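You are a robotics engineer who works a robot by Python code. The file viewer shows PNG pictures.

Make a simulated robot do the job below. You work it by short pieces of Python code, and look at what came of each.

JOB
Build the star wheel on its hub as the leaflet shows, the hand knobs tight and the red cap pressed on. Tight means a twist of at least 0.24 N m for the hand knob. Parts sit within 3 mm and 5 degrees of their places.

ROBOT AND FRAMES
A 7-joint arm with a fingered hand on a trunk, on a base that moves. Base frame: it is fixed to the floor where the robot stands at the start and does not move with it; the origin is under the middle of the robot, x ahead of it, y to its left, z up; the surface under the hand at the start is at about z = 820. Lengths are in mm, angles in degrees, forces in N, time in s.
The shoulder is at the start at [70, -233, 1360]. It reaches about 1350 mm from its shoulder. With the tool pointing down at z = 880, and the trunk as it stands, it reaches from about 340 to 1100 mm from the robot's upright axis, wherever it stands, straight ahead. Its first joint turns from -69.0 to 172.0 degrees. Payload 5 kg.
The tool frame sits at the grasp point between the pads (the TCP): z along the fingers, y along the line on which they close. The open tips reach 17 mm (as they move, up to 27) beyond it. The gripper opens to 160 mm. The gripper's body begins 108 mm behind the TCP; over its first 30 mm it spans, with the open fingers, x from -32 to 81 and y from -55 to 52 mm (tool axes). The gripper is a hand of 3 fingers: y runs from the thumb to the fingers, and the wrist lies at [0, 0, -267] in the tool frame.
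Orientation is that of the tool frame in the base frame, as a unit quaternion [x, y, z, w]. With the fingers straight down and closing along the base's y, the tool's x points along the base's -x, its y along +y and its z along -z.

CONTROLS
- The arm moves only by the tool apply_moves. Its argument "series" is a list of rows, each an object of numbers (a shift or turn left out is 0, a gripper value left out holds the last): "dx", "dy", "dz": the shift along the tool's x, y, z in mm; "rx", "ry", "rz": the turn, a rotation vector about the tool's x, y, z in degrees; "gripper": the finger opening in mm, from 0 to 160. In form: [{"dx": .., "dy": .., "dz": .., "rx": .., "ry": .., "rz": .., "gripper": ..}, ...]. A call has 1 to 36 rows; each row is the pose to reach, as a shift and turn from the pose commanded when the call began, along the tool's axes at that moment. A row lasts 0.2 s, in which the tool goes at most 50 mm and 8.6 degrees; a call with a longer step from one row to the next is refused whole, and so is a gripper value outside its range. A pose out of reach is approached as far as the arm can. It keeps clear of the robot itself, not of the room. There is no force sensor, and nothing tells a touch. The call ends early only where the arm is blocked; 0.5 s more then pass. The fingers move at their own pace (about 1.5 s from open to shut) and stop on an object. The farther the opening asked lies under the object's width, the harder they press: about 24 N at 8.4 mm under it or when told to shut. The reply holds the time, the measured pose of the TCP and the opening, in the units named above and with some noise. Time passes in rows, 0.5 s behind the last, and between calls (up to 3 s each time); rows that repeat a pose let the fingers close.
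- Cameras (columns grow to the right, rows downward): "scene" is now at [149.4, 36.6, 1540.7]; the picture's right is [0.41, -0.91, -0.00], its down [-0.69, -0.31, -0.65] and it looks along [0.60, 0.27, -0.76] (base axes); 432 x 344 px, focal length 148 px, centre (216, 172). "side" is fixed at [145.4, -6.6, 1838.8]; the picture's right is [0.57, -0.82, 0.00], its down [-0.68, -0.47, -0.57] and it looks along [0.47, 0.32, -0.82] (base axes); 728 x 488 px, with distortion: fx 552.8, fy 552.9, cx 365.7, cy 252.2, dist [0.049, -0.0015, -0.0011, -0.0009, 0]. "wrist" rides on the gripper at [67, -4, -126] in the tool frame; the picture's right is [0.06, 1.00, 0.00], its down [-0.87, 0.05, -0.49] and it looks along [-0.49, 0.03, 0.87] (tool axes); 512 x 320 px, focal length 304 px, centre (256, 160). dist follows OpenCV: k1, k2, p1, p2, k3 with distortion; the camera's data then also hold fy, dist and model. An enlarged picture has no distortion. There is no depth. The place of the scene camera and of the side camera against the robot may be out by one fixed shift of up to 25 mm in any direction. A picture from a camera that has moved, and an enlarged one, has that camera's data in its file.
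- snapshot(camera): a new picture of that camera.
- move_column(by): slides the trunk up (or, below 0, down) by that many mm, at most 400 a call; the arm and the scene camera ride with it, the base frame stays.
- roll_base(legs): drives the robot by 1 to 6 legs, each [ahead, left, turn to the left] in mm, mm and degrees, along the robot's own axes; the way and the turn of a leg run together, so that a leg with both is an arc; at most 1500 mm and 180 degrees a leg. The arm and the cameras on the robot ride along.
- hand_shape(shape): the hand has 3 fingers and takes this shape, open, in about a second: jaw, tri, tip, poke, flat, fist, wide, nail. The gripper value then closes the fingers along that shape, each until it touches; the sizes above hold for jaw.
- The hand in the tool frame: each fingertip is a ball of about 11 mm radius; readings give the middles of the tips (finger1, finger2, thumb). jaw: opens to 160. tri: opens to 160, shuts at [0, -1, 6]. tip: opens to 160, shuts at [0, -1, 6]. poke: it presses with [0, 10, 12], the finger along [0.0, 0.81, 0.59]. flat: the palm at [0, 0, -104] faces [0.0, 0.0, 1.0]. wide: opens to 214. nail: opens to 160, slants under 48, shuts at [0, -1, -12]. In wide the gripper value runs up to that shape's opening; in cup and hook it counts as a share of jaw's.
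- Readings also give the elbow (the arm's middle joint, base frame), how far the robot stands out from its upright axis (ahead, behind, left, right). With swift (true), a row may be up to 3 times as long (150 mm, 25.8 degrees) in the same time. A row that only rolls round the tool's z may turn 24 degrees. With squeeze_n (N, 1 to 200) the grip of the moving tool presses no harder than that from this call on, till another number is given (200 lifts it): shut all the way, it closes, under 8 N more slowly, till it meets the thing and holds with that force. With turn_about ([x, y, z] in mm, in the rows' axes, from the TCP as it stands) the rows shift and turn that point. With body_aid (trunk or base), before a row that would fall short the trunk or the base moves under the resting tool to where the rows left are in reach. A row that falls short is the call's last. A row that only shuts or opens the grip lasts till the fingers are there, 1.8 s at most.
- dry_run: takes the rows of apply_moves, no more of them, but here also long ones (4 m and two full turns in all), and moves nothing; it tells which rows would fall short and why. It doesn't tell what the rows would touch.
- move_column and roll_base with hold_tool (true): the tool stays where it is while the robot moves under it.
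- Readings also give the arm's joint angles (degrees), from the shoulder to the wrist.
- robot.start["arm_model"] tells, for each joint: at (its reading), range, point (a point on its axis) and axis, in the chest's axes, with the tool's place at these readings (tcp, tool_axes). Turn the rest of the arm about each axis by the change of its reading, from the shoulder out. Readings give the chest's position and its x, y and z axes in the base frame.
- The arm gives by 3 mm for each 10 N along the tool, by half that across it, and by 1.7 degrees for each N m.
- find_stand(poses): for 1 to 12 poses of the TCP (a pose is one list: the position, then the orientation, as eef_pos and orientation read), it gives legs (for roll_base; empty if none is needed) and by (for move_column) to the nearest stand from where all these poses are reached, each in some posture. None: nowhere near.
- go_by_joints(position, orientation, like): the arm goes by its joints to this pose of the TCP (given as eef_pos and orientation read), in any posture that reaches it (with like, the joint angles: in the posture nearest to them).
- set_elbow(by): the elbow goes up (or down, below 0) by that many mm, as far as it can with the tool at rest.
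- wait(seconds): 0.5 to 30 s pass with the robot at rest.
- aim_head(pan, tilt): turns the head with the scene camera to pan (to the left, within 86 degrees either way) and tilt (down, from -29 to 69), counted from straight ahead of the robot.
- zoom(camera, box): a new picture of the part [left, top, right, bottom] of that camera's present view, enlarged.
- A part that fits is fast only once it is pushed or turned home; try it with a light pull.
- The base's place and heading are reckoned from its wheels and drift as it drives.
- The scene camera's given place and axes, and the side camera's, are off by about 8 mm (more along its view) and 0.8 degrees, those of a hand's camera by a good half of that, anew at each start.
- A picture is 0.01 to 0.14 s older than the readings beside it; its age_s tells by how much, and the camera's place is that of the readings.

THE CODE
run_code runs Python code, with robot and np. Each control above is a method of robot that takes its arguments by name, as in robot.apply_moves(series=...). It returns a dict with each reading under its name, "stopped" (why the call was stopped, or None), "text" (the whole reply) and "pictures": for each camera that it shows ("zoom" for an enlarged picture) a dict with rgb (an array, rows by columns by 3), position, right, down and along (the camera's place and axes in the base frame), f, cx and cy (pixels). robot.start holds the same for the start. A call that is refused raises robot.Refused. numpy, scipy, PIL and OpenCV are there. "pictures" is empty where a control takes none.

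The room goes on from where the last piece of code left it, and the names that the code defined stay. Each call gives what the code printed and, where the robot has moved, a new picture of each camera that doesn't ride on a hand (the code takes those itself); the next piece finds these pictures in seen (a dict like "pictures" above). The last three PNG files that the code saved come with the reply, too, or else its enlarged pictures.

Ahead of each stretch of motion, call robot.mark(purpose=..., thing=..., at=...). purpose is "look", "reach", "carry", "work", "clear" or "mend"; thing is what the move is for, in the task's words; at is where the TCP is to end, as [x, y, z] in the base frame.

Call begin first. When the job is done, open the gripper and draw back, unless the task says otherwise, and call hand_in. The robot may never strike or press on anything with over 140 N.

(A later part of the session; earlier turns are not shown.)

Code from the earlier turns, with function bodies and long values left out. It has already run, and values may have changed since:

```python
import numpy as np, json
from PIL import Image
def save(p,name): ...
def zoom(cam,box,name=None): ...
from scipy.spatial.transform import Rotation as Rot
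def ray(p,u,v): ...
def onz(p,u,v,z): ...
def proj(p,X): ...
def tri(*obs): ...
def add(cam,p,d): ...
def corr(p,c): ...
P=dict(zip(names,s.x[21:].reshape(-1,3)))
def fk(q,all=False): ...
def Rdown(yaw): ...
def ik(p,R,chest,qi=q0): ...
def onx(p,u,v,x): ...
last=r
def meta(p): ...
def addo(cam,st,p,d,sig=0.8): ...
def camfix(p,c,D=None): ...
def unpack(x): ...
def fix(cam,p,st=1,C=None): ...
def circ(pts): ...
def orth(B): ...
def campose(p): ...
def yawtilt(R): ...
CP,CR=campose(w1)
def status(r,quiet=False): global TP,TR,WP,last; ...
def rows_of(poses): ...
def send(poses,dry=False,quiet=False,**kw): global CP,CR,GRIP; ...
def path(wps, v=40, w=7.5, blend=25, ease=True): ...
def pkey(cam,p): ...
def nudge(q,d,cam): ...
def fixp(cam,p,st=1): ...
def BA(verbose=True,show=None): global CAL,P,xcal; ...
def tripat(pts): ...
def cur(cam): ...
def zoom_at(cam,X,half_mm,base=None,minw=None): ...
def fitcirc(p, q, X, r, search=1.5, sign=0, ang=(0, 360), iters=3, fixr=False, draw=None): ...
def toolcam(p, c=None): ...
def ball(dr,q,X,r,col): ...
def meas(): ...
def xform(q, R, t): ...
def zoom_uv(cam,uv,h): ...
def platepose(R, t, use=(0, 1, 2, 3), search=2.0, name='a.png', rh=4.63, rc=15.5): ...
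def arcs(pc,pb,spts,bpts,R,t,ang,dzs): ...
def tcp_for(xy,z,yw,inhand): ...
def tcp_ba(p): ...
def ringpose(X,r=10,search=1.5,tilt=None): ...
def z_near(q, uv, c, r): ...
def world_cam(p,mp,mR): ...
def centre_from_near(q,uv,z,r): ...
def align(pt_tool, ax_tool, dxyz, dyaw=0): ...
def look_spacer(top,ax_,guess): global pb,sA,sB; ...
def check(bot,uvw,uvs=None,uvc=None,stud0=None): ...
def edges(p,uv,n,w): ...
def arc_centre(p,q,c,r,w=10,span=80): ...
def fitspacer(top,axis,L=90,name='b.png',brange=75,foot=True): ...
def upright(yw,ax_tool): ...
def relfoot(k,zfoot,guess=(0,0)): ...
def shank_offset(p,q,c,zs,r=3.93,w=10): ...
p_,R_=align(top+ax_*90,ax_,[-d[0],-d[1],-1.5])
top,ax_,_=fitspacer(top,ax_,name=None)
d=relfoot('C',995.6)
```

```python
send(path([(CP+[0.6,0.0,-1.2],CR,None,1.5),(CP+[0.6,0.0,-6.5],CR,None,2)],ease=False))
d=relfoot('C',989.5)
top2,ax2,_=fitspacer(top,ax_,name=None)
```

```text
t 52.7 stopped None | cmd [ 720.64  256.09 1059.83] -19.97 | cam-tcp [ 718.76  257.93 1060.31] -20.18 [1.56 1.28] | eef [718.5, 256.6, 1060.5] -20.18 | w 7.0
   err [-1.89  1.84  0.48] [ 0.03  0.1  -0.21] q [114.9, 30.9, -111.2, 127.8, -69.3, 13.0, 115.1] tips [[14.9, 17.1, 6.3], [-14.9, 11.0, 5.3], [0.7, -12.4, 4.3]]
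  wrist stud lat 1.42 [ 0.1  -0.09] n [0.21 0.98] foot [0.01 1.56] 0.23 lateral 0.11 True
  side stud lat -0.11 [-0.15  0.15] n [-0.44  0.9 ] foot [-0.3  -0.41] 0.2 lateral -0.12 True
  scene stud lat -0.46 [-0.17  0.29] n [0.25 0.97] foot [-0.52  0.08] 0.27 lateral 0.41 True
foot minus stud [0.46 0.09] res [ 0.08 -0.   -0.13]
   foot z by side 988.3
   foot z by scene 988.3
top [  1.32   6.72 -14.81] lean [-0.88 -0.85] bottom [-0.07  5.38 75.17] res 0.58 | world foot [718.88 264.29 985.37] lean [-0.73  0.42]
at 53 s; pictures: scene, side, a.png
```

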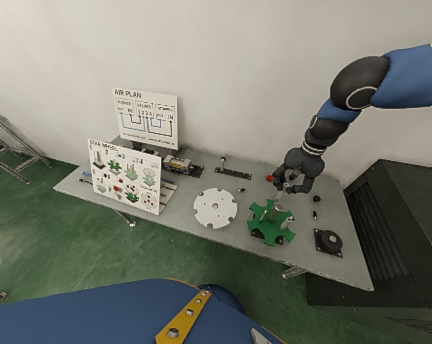

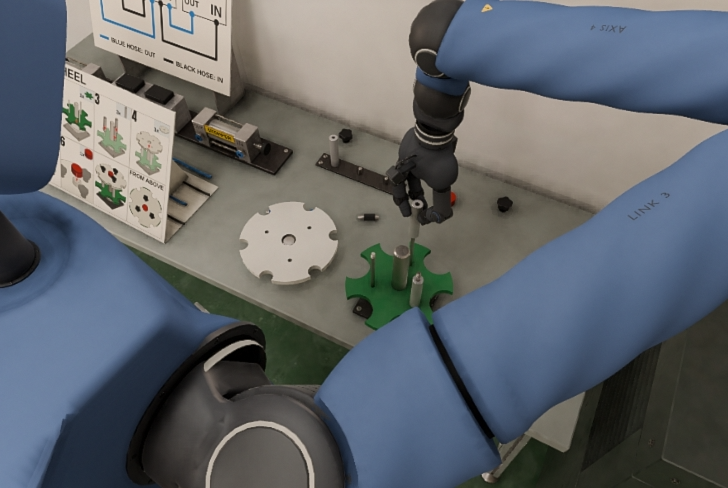

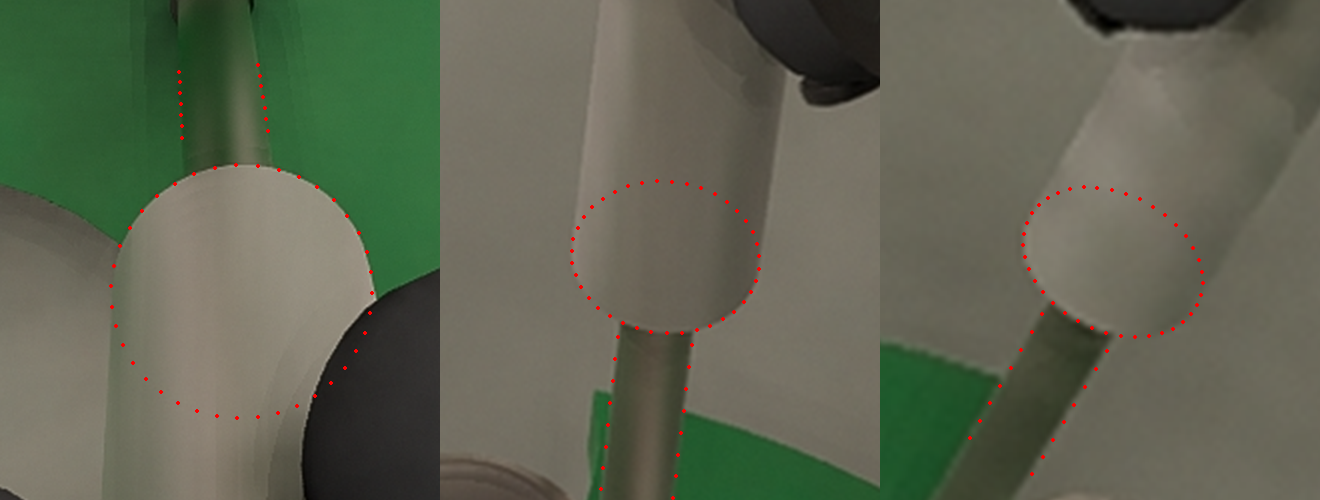

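```python
send(path([(CP+[-0.1,0.1,-103.8],CR,None,13)])); save(WP,'c.png')
top2,ax2,_=fitspacer(top,ax_,name='b.png')
```

```text
t 55.0 stopped None | cmd [720.54 256.19 956.03] -19.97 | cam-tcp [719.07 258.24 956.96] -20.16 [1.55 1.15] | eef [718.9, 257.6, 958.0] -20.18 | w 6.5
   err [-1.47  2.05  0.93] [ 0.03 -0.04 -0.19] q [106.6, 29.2, -115.9, 125.9, -66.1, 2.7, 113.7] tips [[14.9, 17.1, 6.3], [-14.9, 11.0, 5.3], [0.0, -12.6, 5.4]]
top [  1.95   6.46 -14.9 ] lean [-1.41 -0.97] bottom [-0.27  4.94 75.06] res 0.84 | world foot [719.38 264.46 882.54] lean [-0.2   0.13]
at 55 s; pictures: scene, side, c.png, b.png
```

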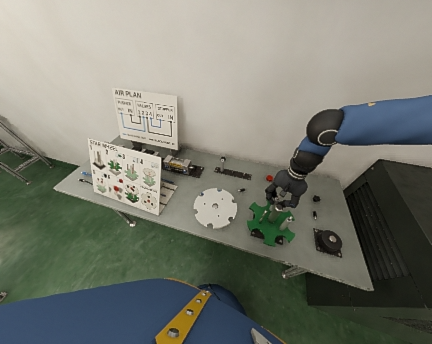

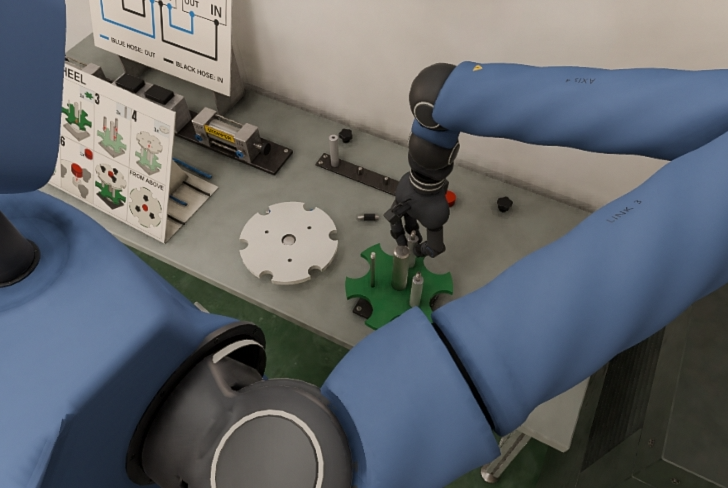

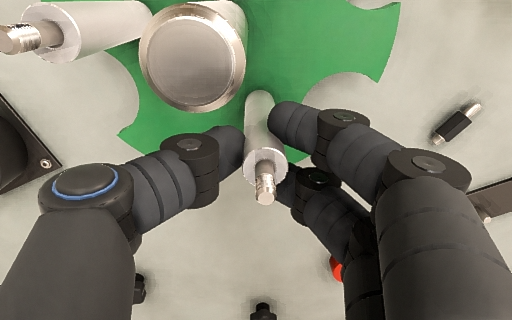

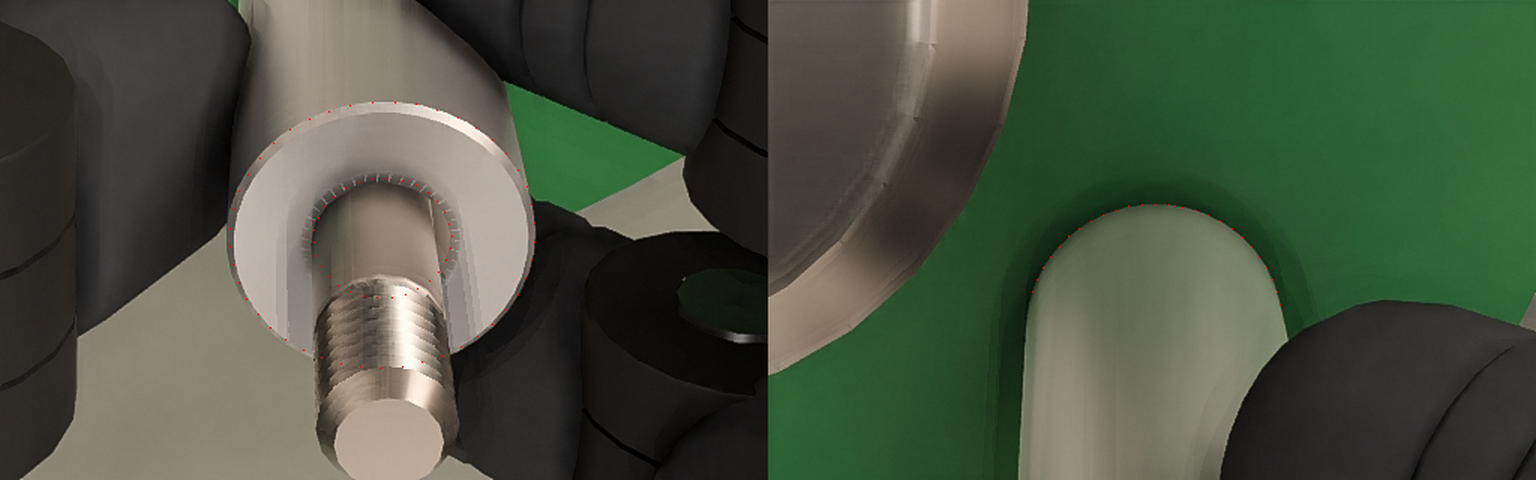

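```python
robot.mark(purpose='clear',thing='spacer',at=[720,256,1030])
send([(CP,CR,30.)]+path([(CP+[0,0,25],CR,None,20),(CP+[0,0,74],CR,None,35)],ease=False),quiet=True); print(last['gripper_width'])
robot.mark(purpose='reach',thing='spacer',at=[898,583,899])
off=np.array([-3.4,1.0,0.8]); yw=-15
t1=tcp_for([899.5,589.5],899,yw,[-0.2,5.8])-off
send(path([(CP+[35,65,10],-19,34),(t1+[-20,-38,90],yw,40),(t1+[0,0,45],yw,40,30),(t1,yw,40,18)])); save(WP,'a.png')
top,ax_,_=fitspacer([-0.2,5.8,-15.5],[0,0,1],name='b.png')
k3v=zoom_at('wrist',P['k3'],40); save(k3v,'c.png')
```

```text
30.7
t 60.3 stopped None | cmd [901.21 582.95 898.2 ] -15.0 | cam-tcp [899.74 585.63 898.16] -14.81 [0.17 0.  ] | eef [900.0, 586.5, 897.5] -14.82 | w 38.7
   err [-1.47  2.68 -0.04] [0.17 0.   0.19] q [99.1, -7.6, -116.6, 76.9, -64.4, 14.6, 100.4] tips [[15.1, 29.6, 6.9], [-16.2, 29.7, 6.7], [-0.7, -31.6, 5.5]]
top [  1.42   3.82 -16.92] lean [-0.04 -0.14] bottom [ 1.36  3.6  73.08] res 0.23 | world foot [899.48 590.07 824.76] lean [ 0. -0.]
at 60 s; pictures: scene, side, a.png, b.png, c.png
```

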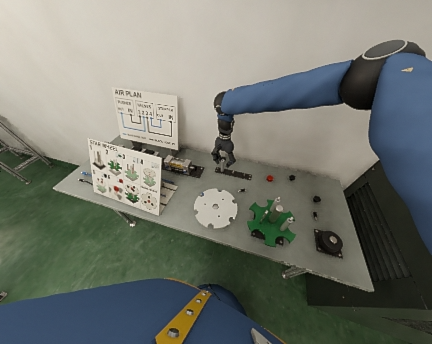

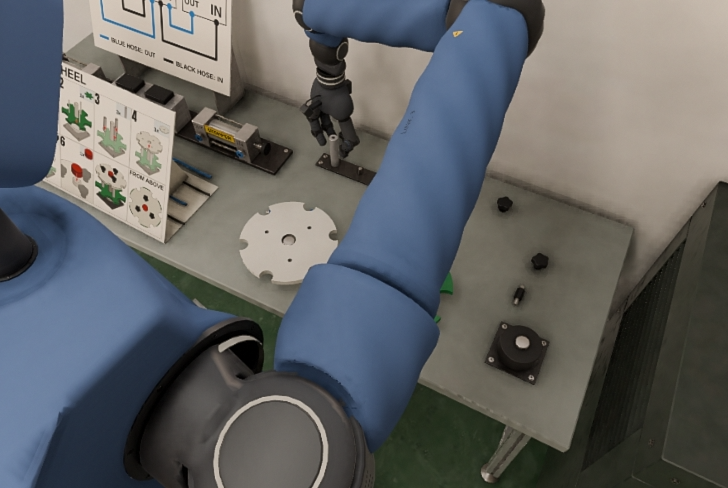

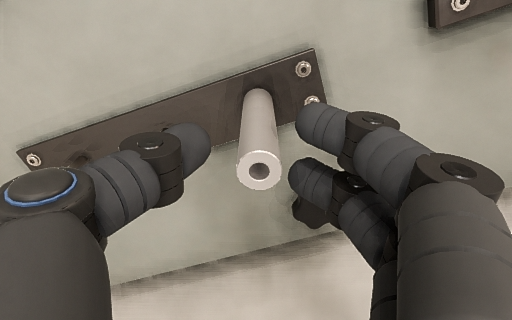

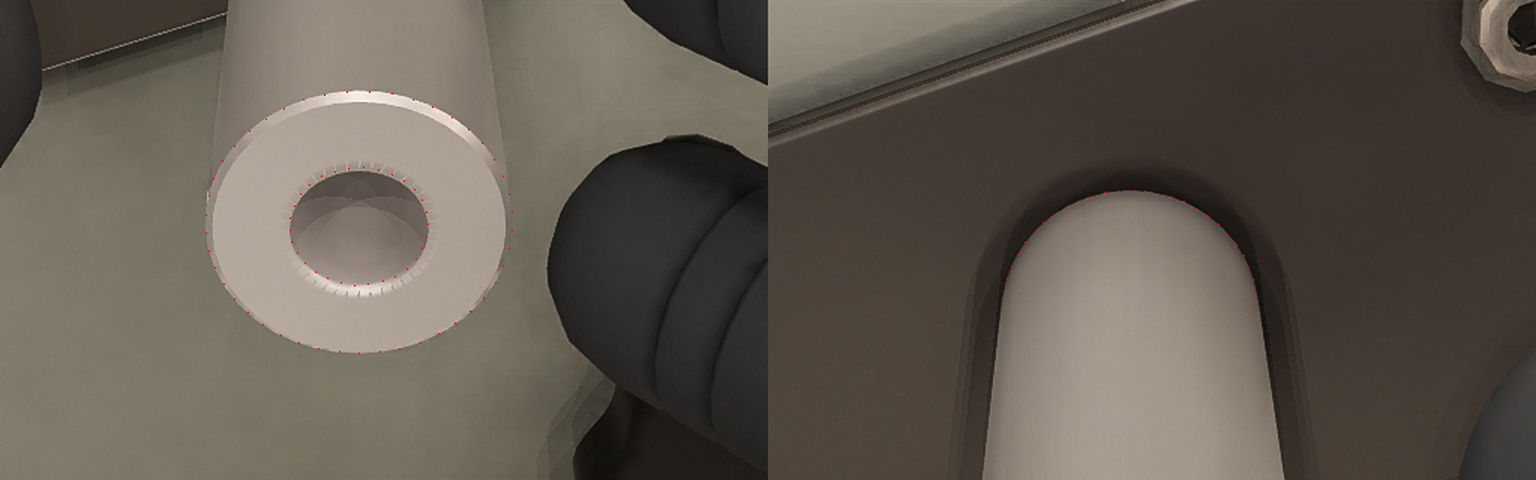

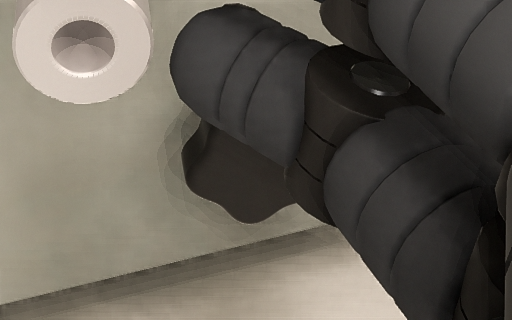

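```python
c0=CP+CR@np.array([1.2,-2.7,0])
send([(c0,CR,28.),(c0,CR,0.)],squeeze_n=15)
robot.mark(purpose='carry',thing='spacer',at=[630,293,956])
send(path([(CP+[0,0,26],CR,None,13),(CP+[-10,-10,75],CR,None,30)],ease=False))
top,ax_,_=fitspacer([0.2,6.5,-16.9],[0,0,1],name='b.png')
```

```text
t 62.0 stopped None | cmd [899.35 580.65 898.2 ] -15.0 | cam-tcp [897.73 583.1  898.75] -14.87 [ 0.24 -0.09] | eef [897.2, 583.6, 898.3] -14.82 | w 8.7
   err [-1.62  2.44  0.55] [ 0.24 -0.09  0.13] q [99.2, -7.2, -116.5, 77.7, -64.4, 14.2, 100.8] tips [[15.0, 14.6, 6.4], [-15.5, 15.8, 6.7], [-0.1, -12.9, 3.9]]
t 63.9 stopped None | cmd [889.35 570.65 973.2 ] -15.0 | cam-tcp [885.04 570.98 975.1 ] -14.91 [ 0.25 -0.05] | eef [885.8, 571.0, 974.2] -14.82 | w 8.7
   err [-4.31  0.33  1.9 ] [ 0.25 -0.05  0.09] q [104.5, -4.6, -113.0, 82.9, -67.4, 16.9, 102.6] tips [[15.0, 14.6, 6.4], [-15.5, 15.8, 6.7], [-0.1, -12.9, 3.9]]
top [ -0.31   6.95 -17.2 ] lean [ 0.07 -1.2 ] bottom [-0.2   5.06 72.78] res 0.31 | world foot [887.04 576.13 901.9 ] lean [-0.28 -0.91]
at 64 s; pictures: scene, side, b.png
```

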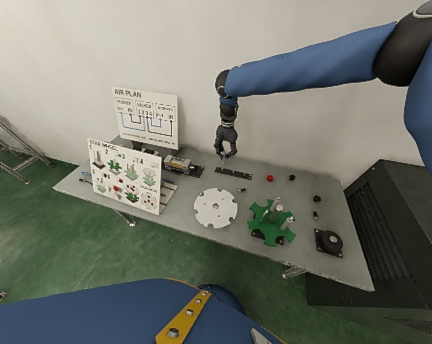

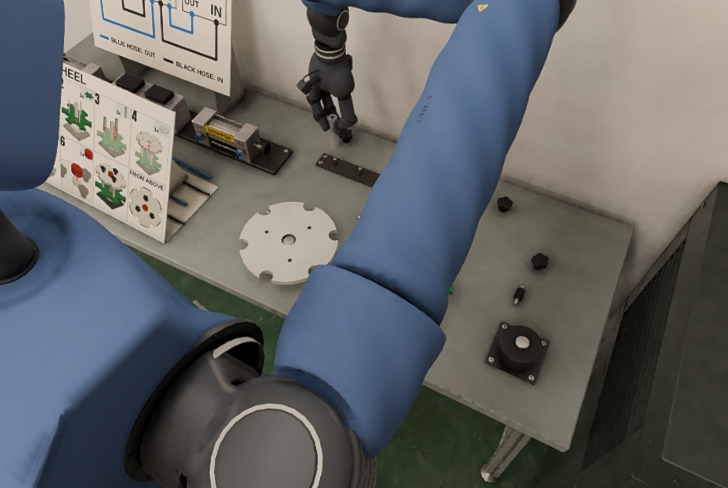

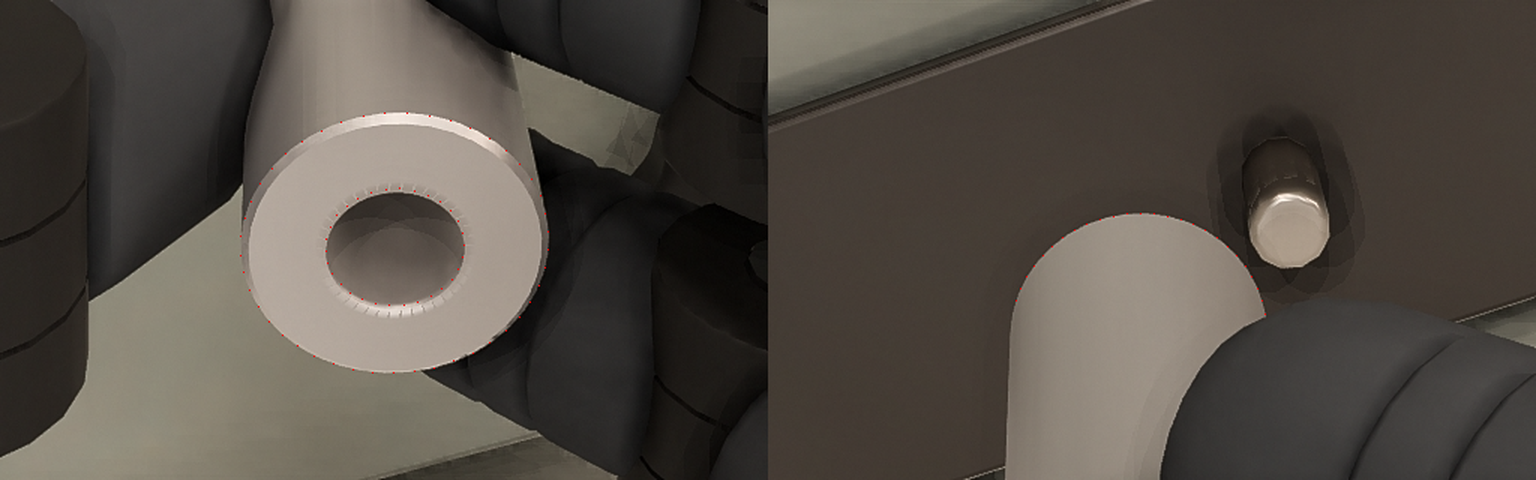

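```python
R_=upright(-45,ax_); off=np.array([-2.3,1.5,1.8])
hov=np.r_[P['At'][:2]+[0.2,0.6],996.8+4.5]-R_@(top+ax_*90)-off
pl=path([(CP+[-60,-55,95],-25),(hov+[45,65,22],-42),(hov+[5,8,14],R_,None,30),(hov,R_,None,7)])
send(pl,dry=True)
send(pl)
top,ax_,_=fitspacer(top,ax_,name=None)
mp,mR=meas(); ft=mp+mR@(top+ax_*90)
d=relfoot('A',ft[2]+1,guess=ft[:2]-P['At'][:2])
```

```text
15 every row is in reach
fingertips at the last pose, as now bent (base frame): [[629.0, 315.0, 1068.0], [651.0, 295.0, 1068.0], [619.0, 285.0, 1070.0]]
t 67.9 stopped None | cmd [ 631.26  292.91 1072.16] -45.0 | cam-tcp [ 629.39  293.17 1073.52] -44.83 [ 0.82 -0.73] | eef [629.5, 293.2, 1073.8] -44.92 | w 8.6
   err [-1.87  0.27  1.36] [0.02 0.17 0.17] q [115.1, 26.1, -105.7, 138.2, -70.1, 10.8, 155.8] tips [[15.0, 14.6, 6.4], [-15.5, 15.8, 6.7], [-0.1, -12.9, 3.9]]
top [ -0.34   7.2  -17.04] lean [ 0.02 -1.67] bottom [-0.31  4.58 72.92] res 0.4 | world foot [ 633.75  297.29 1000.84] lean [-0.52 -0.33]
  wrist stud lat 0.72 [-0.   -0.09] n [0.59 0.81] foot [-0.1  -0.78] 0.19 lateral -1.41 True
  side stud lat 0.06 [-0.15  0.14] n [-0.55  0.84] foot [-0.25 -1.86] 0.13 lateral -1.47 True
  scene stud lat -0.24 [ 0.26 -0.28] n [0.21 0.98] foot [-0.21 -1.79] 0.31 lateral -1.56 True
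foot minus stud [ 0.02 -1.72] res [ 0.03  0.02 -0.07]
   foot z by side 1001.4
   foot z by scene 1001.5
at 68 s; pictures: scene, side, a.png
```

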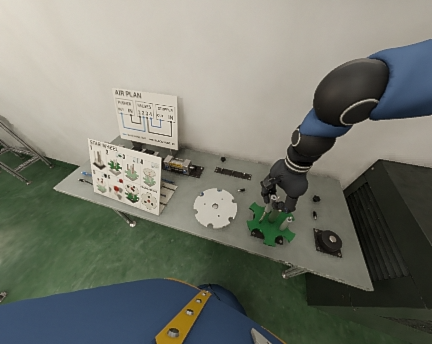

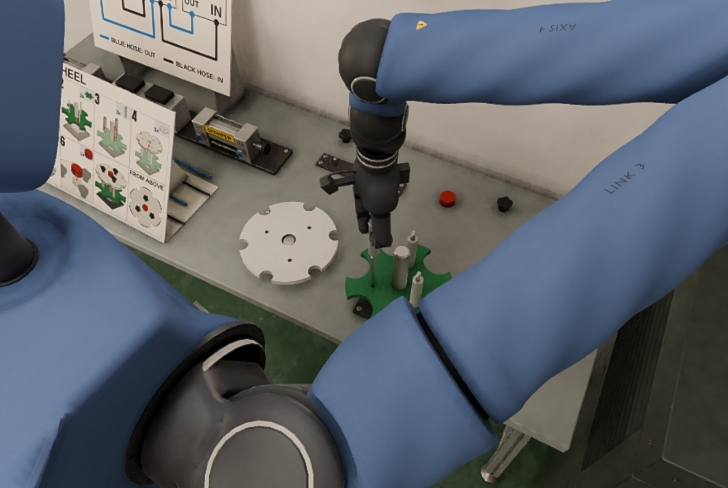

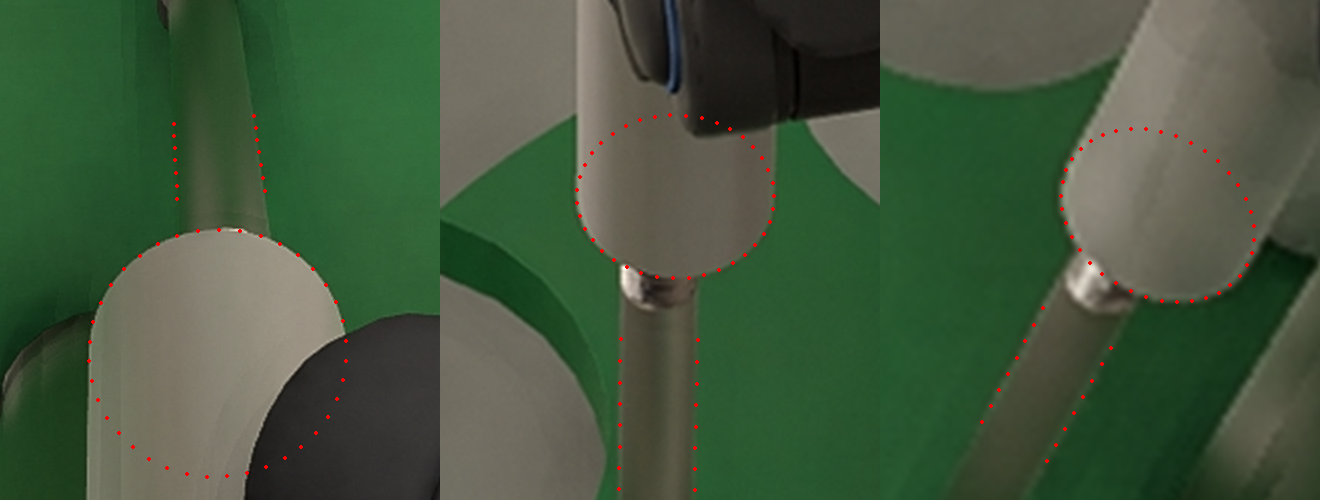

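```python
p_,R_=align(top+ax_*90,ax_,[0.1,1.4,-3.6])
send(path([(p_,R_,None,2)],w=1,ease=False))
d=relfoot('A',997.8)
```

```text
t 68.6 stopped None | cmd [ 630.69  293.89 1068.49] -45.0 | cam-tcp [ 629.13  293.73 1070.27] -44.92 [ 1.29 -1.27] | eef [627.9, 294.2, 1070.4] -44.82 | w 8.6
   err [-1.56 -0.16  1.78] [0.17 0.15 0.08] q [114.7, 26.1, -105.8, 138.6, -69.9, 9.5, 156.1] tips [[15.0, 14.6, 6.4], [-15.5, 15.8, 6.7], [-0.1, -12.9, 3.9]]
  wrist stud lat -0.18 [0.05 0.36] n [0.58 0.82] foot [-0.12  0.36] 0.13 lateral 0.4 True
  side stud lat 0.06 [-0.15  0.14] n [-0.55  0.84] foot [ 0.51 -0.12] 0.17 lateral -0.43 True
  scene stud lat -0.28 [ 0.25 -0.24] n [0.21 0.98] foot [ 0.41 -0.05] 0.22 lateral 0.32 True
foot minus stud [0.76 0.01] res [ 0.04  0.02 -0.09]
   foot z by side 997.4
   foot z by scene 997.3
at 69 s; pictures: scene, side, a.png
```

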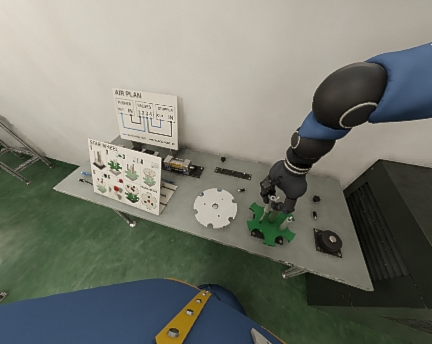

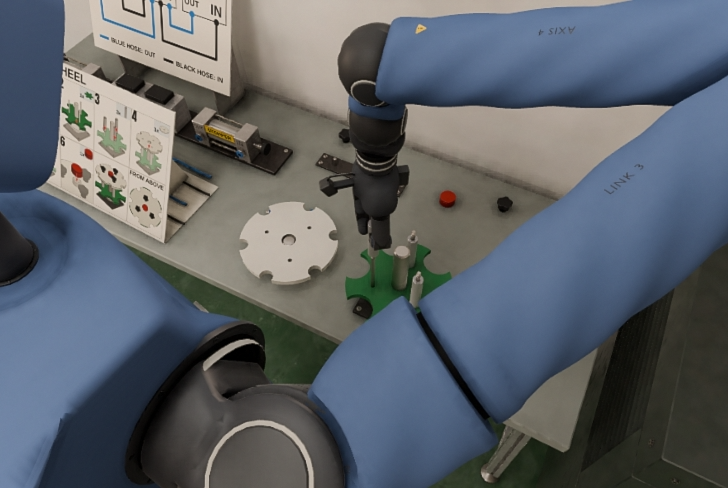

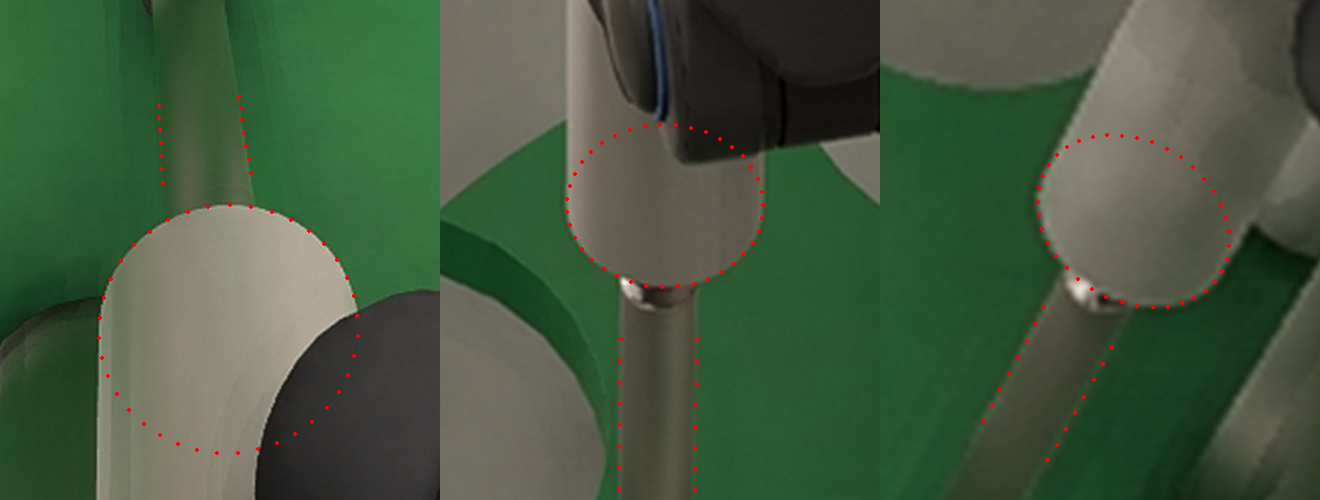

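```python
send(path([(CP+[-0.5,0.0,-1.2],CR,None,1.5),(CP+[-0.5,0.0,-6.5],CR,None,2)],ease=False))
d=relfoot('A',991)
top2,ax2,_=fitspacer(top,ax_,name=None)
```

```text
t 69.7 stopped None | cmd [ 630.19  293.89 1061.99] -45.0 | cam-tcp [ 625.89  294.13 1063.82] -45.01 [ 1.24 -1.29] | eef [626.3, 295.7, 1065.4] -44.81 | w 8.6
   err [-4.31  0.24  1.83] [ 0.11  0.13 -0.  ] q [114.2, 25.8, -106.0, 138.9, -69.9, 8.7, 156.5] tips [[15.0, 14.6, 6.4], [-15.5, 15.8, 6.7], [-0.1, -12.9, 3.9]]
  wrist stud lat 0.18 [ 0.04 -0.  ] n [0.57 0.82] foot [-1.31  0.79] 0.03 lateral -0.27 True
  side stud lat 0.06 [-0.15  0.14] n [-0.55  0.84] foot [-0.33  0.68] 0.12 lateral 0.69 True
  scene stud lat -0.32 [ 0.29 -0.25] n [0.21 0.98] foot [-0.37 -0.01] 0.17 lateral 0.24 True
foot minus stud [-0.84  0.29] res [ 0.03  0.02 -0.07]
   foot z by side 991.9
   foot z by scene 991.9
top [ -0.03   7.09 -17.09] lean [-0.73 -1.37] bottom [-1.17  4.94 72.88] res 0.26 | world foot [632.12 299.19 991.93] lean [ 0.89 -0.22]
at 70 s; pictures: scene, side, a.png
```

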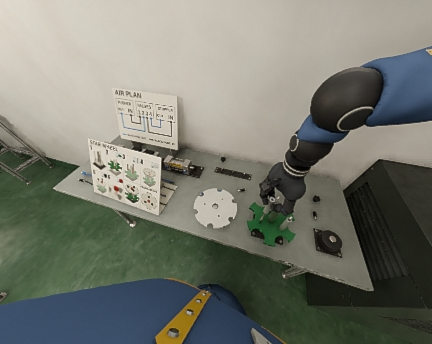

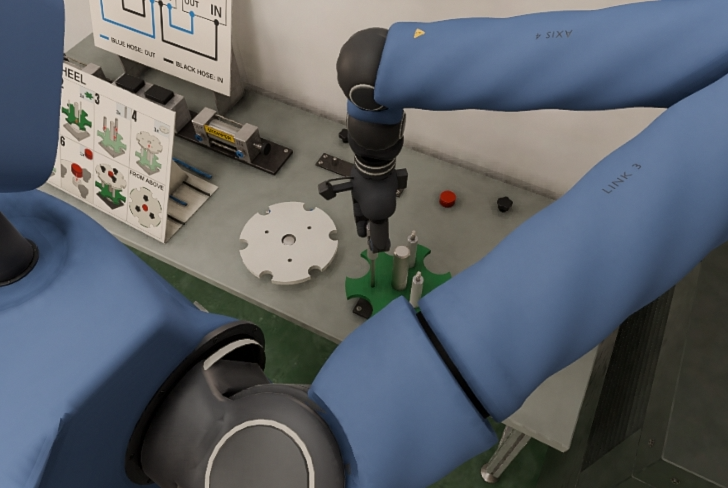

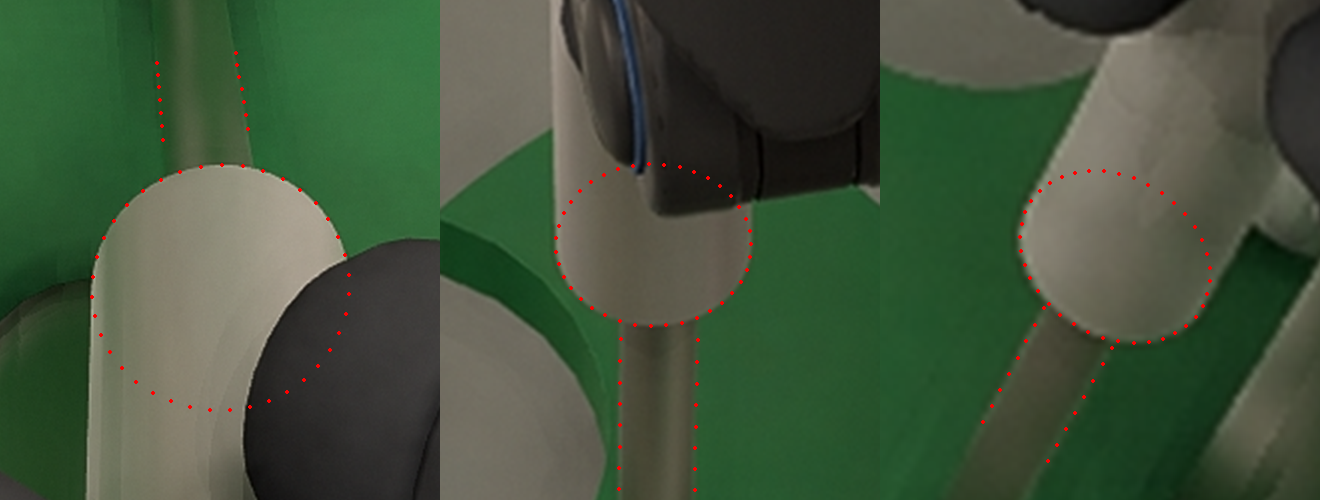

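```python
send(path([(CP+[1.2,-0.3,-8],CR,None,6),(CP+[1.4,-0.3,-107.3],CR,None,13)])); save(WP,'c.png')
top2,ax2,_=fitspacer(top,ax_,name='b.png')
```

```text
t 72.2 stopped None | cmd [631.59 293.59 954.69] -45.0 | cam-tcp [629.2  294.96 957.02] -44.83 [ 1.23 -1.27] | eef [629.3, 293.7, 956.2] -44.82 | w 7.7
   err [-2.4   1.37  2.33] [0.1  0.14 0.17] q [104.7, 23.8, -112.9, 136.1, -68.1, -4.2, 153.8] tips [[14.8, 13.8, 4.7], [-14.8, 14.8, 4.7], [-0.2, -13.1, 5.2]]
top [ -0.73   6.8  -21.04] lean [ 0.29 -1.68] bottom [-0.28  4.16 68.92] res 0.72 | world foot [633.89 298.56 887.85] lean [-0.13  0.24]
at 72 s; pictures: scene, side, c.png, b.png
```

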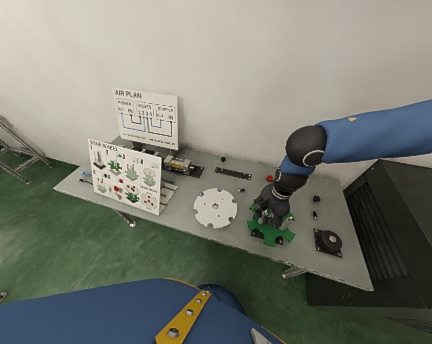

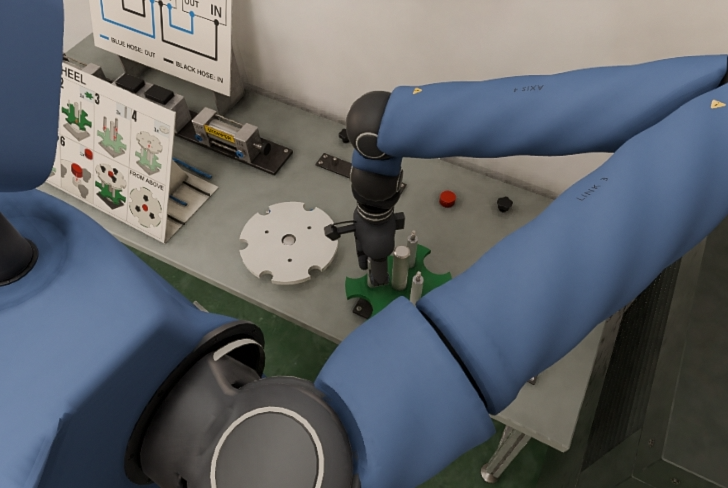

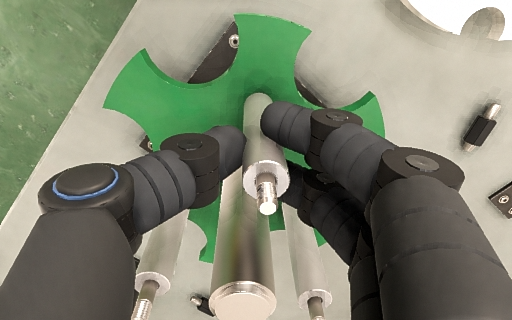

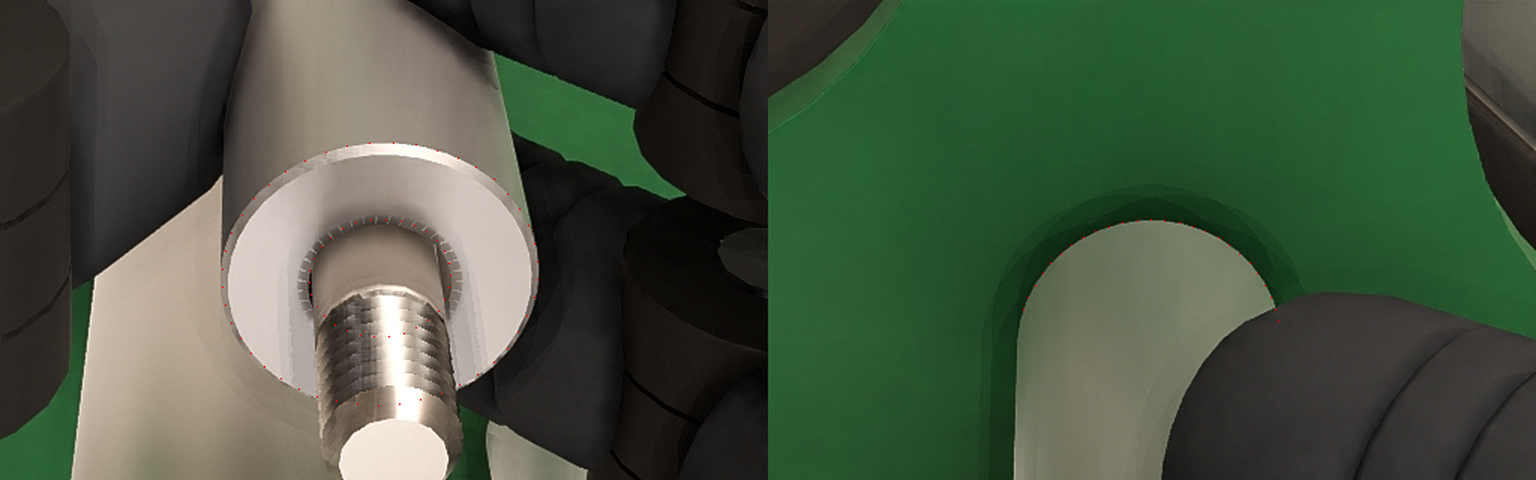

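```python
c0=CP+[0,0,-4]
send([(CP+[0,0,-2],CR,None),(c0,CR,None)],quiet=True)
robot.mark(purpose='clear',thing='spacer',at=[631,294,1040])
send([(CP,CR,30.)]+path([(CP+[0,0,25],CR,None,20),(CP+[0,0,88],CR,None,35)],ease=False),quiet=True)
robot.mark(purpose='reach',thing='white plate',at=[626,521,863])
r=robot.hand_shape(shape='wide'); GRIP=214.; status(r)
a=zoom('side',[290,120,470,320],'a.png'); a=zoom('scene',[225,140,335,250],'b.png'); save(WP,'c.png')
```

```text
t 76.0 stopped None | cmd [ 631.59  293.59 1038.69] -45.0 | cam-tcp [ 630.77  292.38 1043.16] -44.84 [ 1.29 -1.36] | eef [629.1, 291.2, 1043.1] -44.81 | w 172.7
   err [-0.82 -1.22  4.47] [0.16 0.06 0.16] q [112.8, 25.8, -107.7, 138.4, -69.4, 6.3, 155.6] tips [[15.3, 116.2, -9.1], [-14.9, 113.8, -7.9], [-0.5, -114.7, -10.8]]
at 76 s; pictures: scene, side, a.png, b.png, c.png
```

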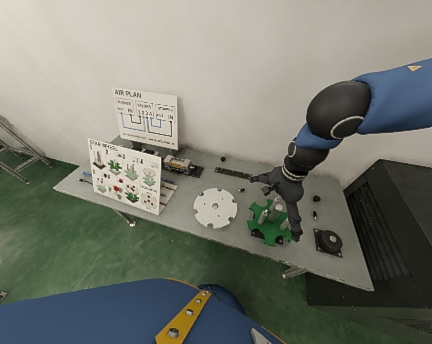

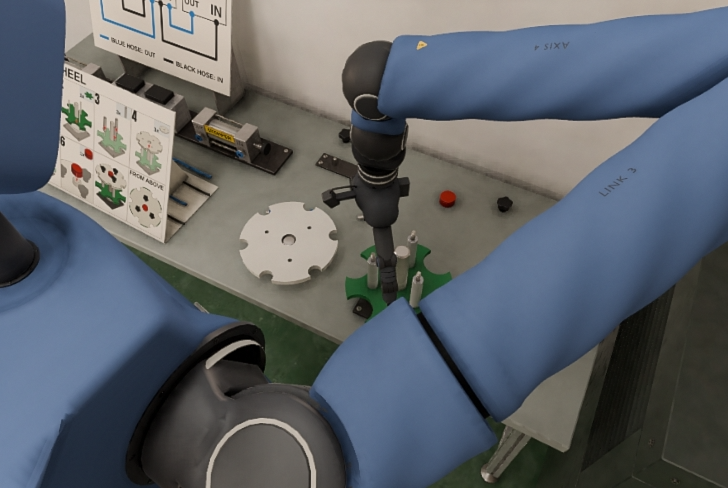

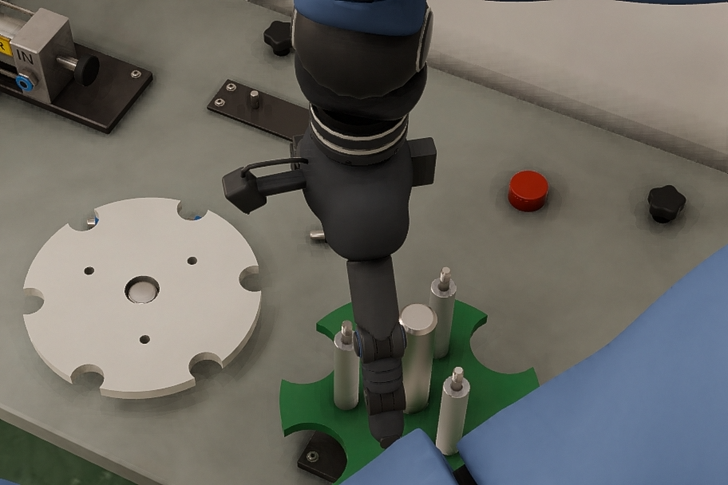

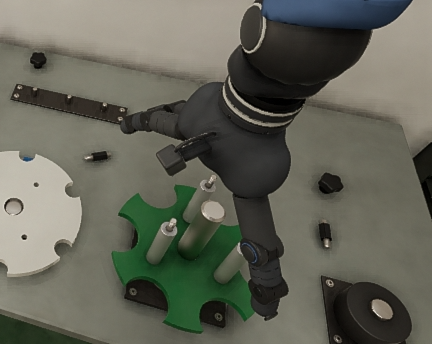

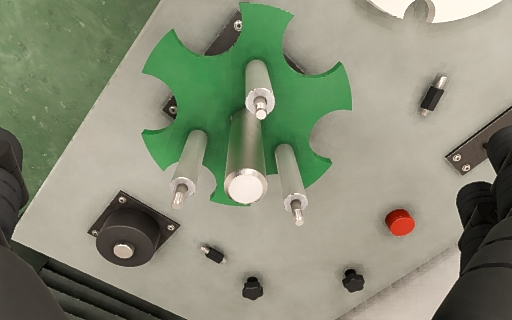

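```python
w7=WP
w7k=zoom('wrist',[228,195,428,320],'a.png'); w7h=zoom('wrist',[150,85,350,235],'b.png')
yw=41.3; WC=P['wc'].copy(); print(WC)
off=np.array([-3.0,1.3,1.0])
t1=tcp_for(WC,905,yw,[0,-9.0])-off
pl=path([(CP+[-2,90,5],-12,214),(t1+[0,-25,60],30,214),(t1,yw,214,25)])
send(pl); w8=WP; save(WP,'c.png')
```

```text
[632.01 514.03 872.12]
t 79.5 stopped None | cmd [629.07 519.49 904.  ] 41.3 | cam-tcp [626.47 521.07 906.21] 41.34 [0.03 0.01] | eef [626.5, 520.7, 905.9] 41.33 | w 213.9
   err [-2.61  1.58  2.21] [0.03 0.01 0.04] q [103.2, -3.3, -113.9, 117.0, -62.4, 0.8, 76.2] tips [[14.6, 117.8, -11.6], [-14.9, 119.7, -12.6], [0.4, -118.5, -15.2]]
at 79 s; pictures: scene, side, a.png, b.png, c.png
```

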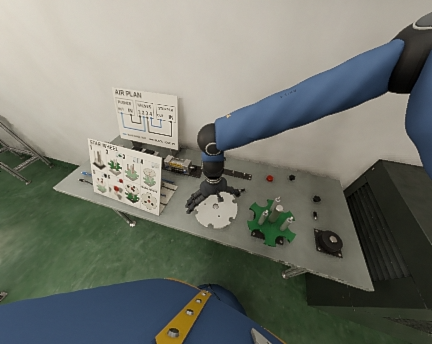

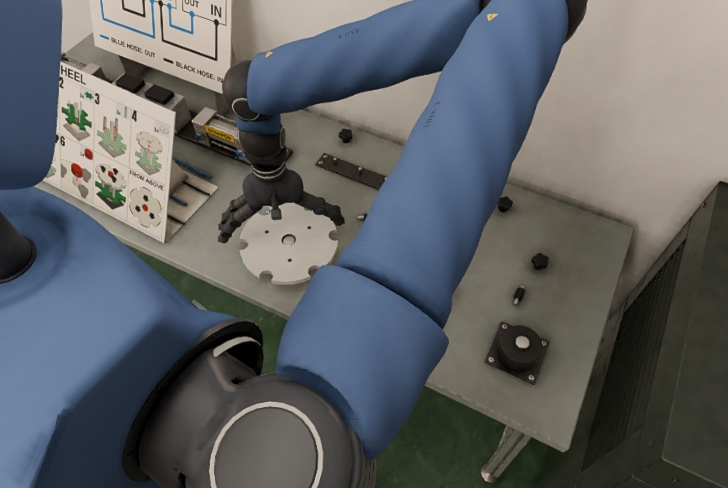

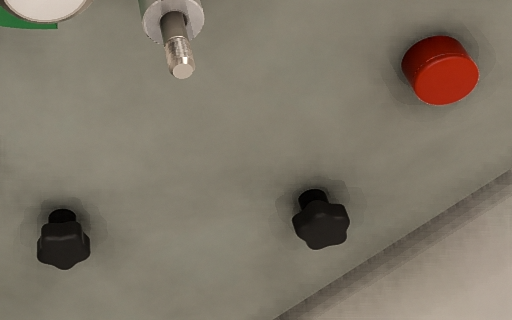

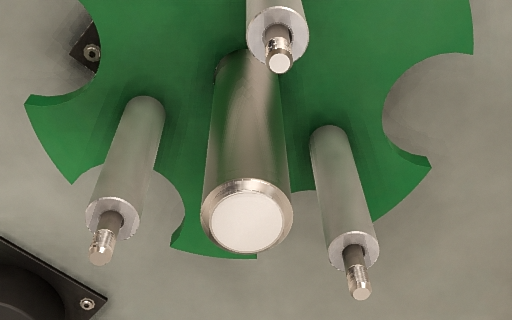

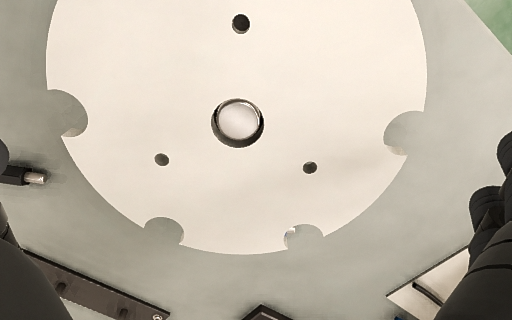

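```python
mp,mR=meas(); Rw=Rot.from_euler('z',101.3,degrees=True).as_matrix()
wR,wt=platepose(mR.T@Rw,mR.T@(np.array([632,514.2,871.5])-mp),name='a.png'); print(mp+mR@wt)
sv=zoom('side',[205,150,355,290],'b.png'); cv_=zoom('scene',[176,165,256,235],'c.png')
```

```text
plate in tool [ 1.01 -8.24 34.23] normal [ 0.06 -0.14] hole0 dir 119.90433468813566 res 0.01 [(np.float64(4.57), np.float64(0.017)), (np.float64(4.57), np.float64(0.017)), (np.float64(4.57), np.float64(0.017)), (np.float64(15.36), np.float64(0.033))]
[631.16 514.04 871.83]
at 79 s; pictures: a.png, b.png, c.png
```

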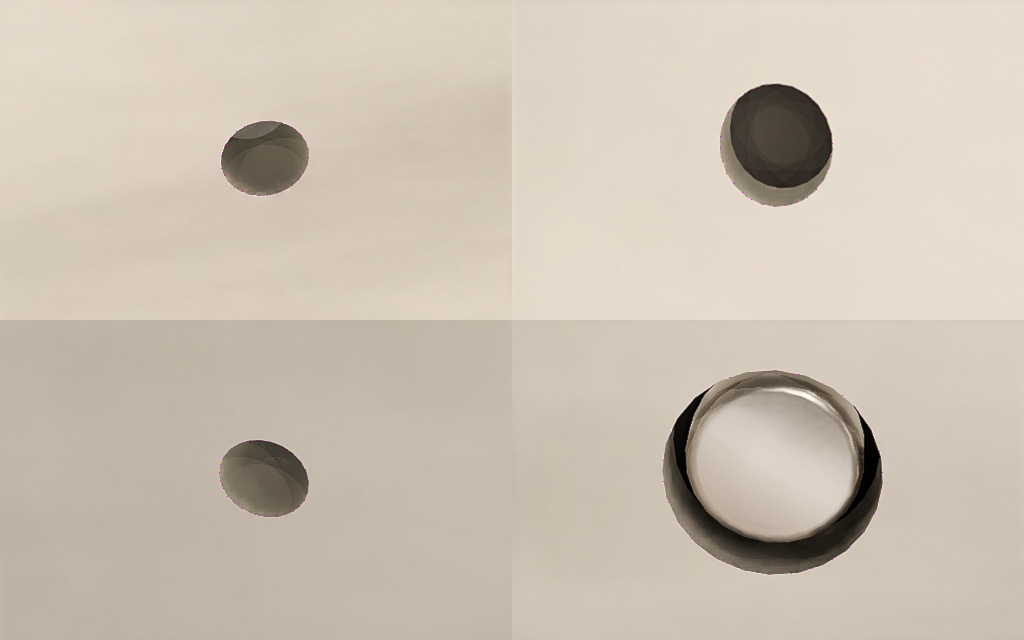

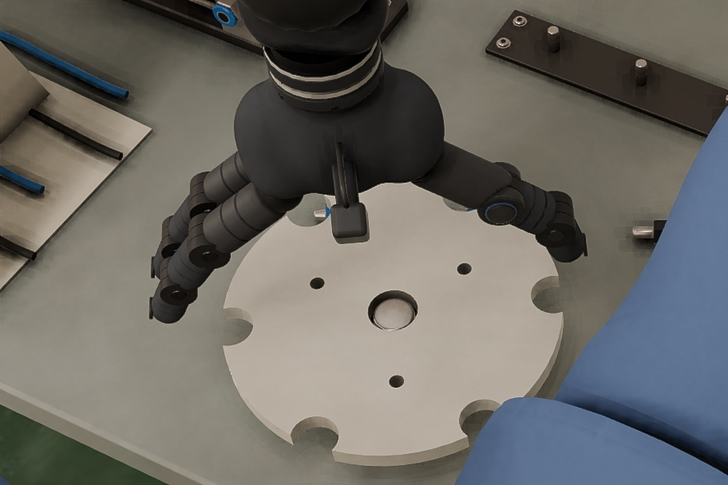

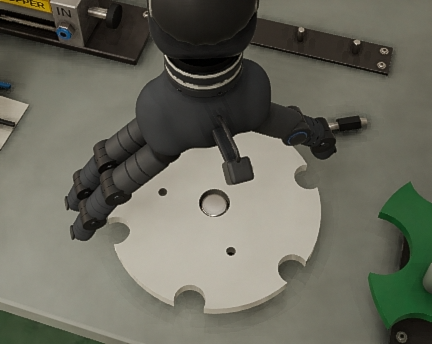

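```python
def in_tool(cam,p,uv,x):
    mp,mR=meas(); q=xform(fixp(cam,p,1),mR,mp); o,d=ray(q,*uv); return (o+d*(x-o[0])/d[0])[1:]
for nm,uv,x in [('PIP',(203,253),28),('DIP',(177,295),27),('tip',(168,309),15),('nail top',(152,298),15),('nail bot',(152,320),15),('tIP',(499,213),15),('tDIP',(563,238),14),('ttip',(567,249),0),('tnail top',(584,233),0),('tnail bot',(587,256),0)]:
    print(nm,in_tool('side',sv,uv,x))
q=xform(toolcam(w8),wR,wt)
pz=zoom('wrist',[352,80,472,180],'a.png'); q=xform(toolcam(pz),wR,wt)
im=Image.fromarray(pz['rgb']); a=np.radians(30)
print(fitcirc(pz,q,[101*np.cos(a),101*np.sin(a),0],15,2,0,ang=(130,290),draw=im)); im.resize((1024,640)).save('a.png')
```

```text
PIP [ 85.38 -75.54]
DIP [107.67 -37.94]
tip [119.16  -9.37]
nail top [125.83 -21.58]
nail bot [130.55  -0.08]
tIP [-80.89 -69.5 ]
tDIP [-116.32  -39.26]
ttip [-118.71  -10.03]
tnail top [-129.5   -24.03]
tnail bot [-130.51   -1.14]
(array([86.33, 49.85,  0.  ]), np.float64(14.365196408473007), np.float64(0.04056696751481237), array([244.83, 172.67]))
at 79 s; pictures: a.png
```

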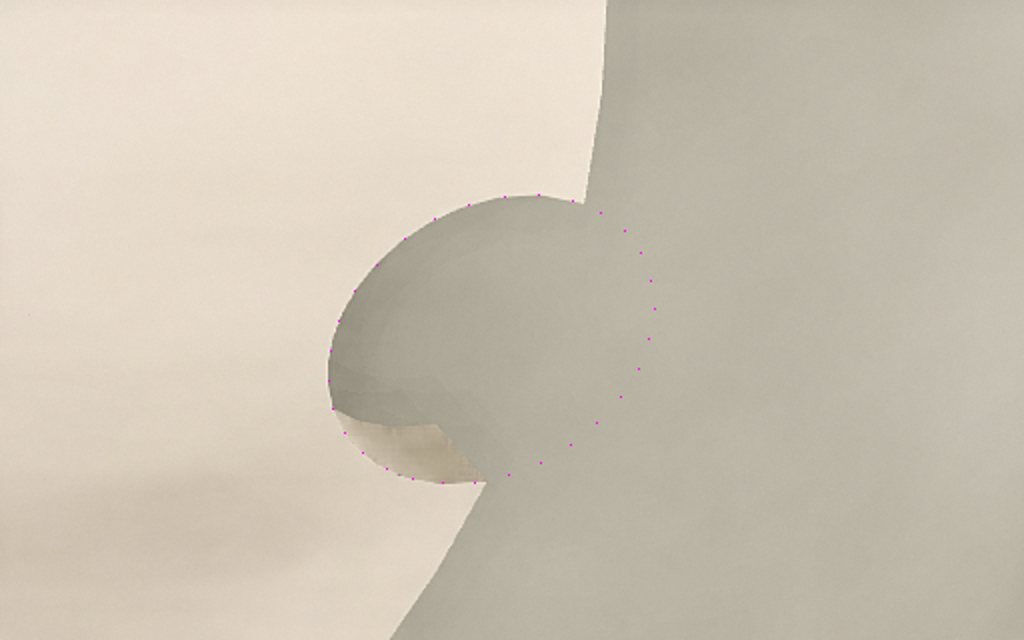

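```python
c0=CP+CR@np.array([1.0,-0.8,42.7])
send(path([(c0,CR,None,14)])); save(WP,'b.png')
wR,wt=platepose(wR,wt-[1,-0.8,42.7],name=None,search=2.5)
sv=zoom('side',[205,170,355,300],'a.png')
```

```text
t 81.0 stopped None | cmd [628.85 518.23 861.3 ] 41.3 | cam-tcp [626.52 519.26 861.51] 41.18 [ 0.04 -0.09] | eef [625.6, 517.6, 863.1] 41.33 | w 213.9
   err [-2.33  1.03  0.21] [ 0.04 -0.09 -0.12] q [99.7, -4.1, -117.0, 115.2, -61.1, -2.8, 74.8] tips [[14.6, 117.8, -11.6], [-14.9, 119.7, -12.6], [0.4, -118.5, -15.2]]
plate in tool [-0.85 -6.97 -9.45] normal [-0.12 -0.11] hole0 dir 119.83925155597082 res 0.1 [(np.float64(4.58), np.float64(0.017)), (np.float64(4.57), np.float64(0.016)), (np.float64(4.58), np.float64(0.017)), (np.float64(15.37), np.float64(0.034))]
at 81 s; pictures: scene, side, b.png, a.png
```

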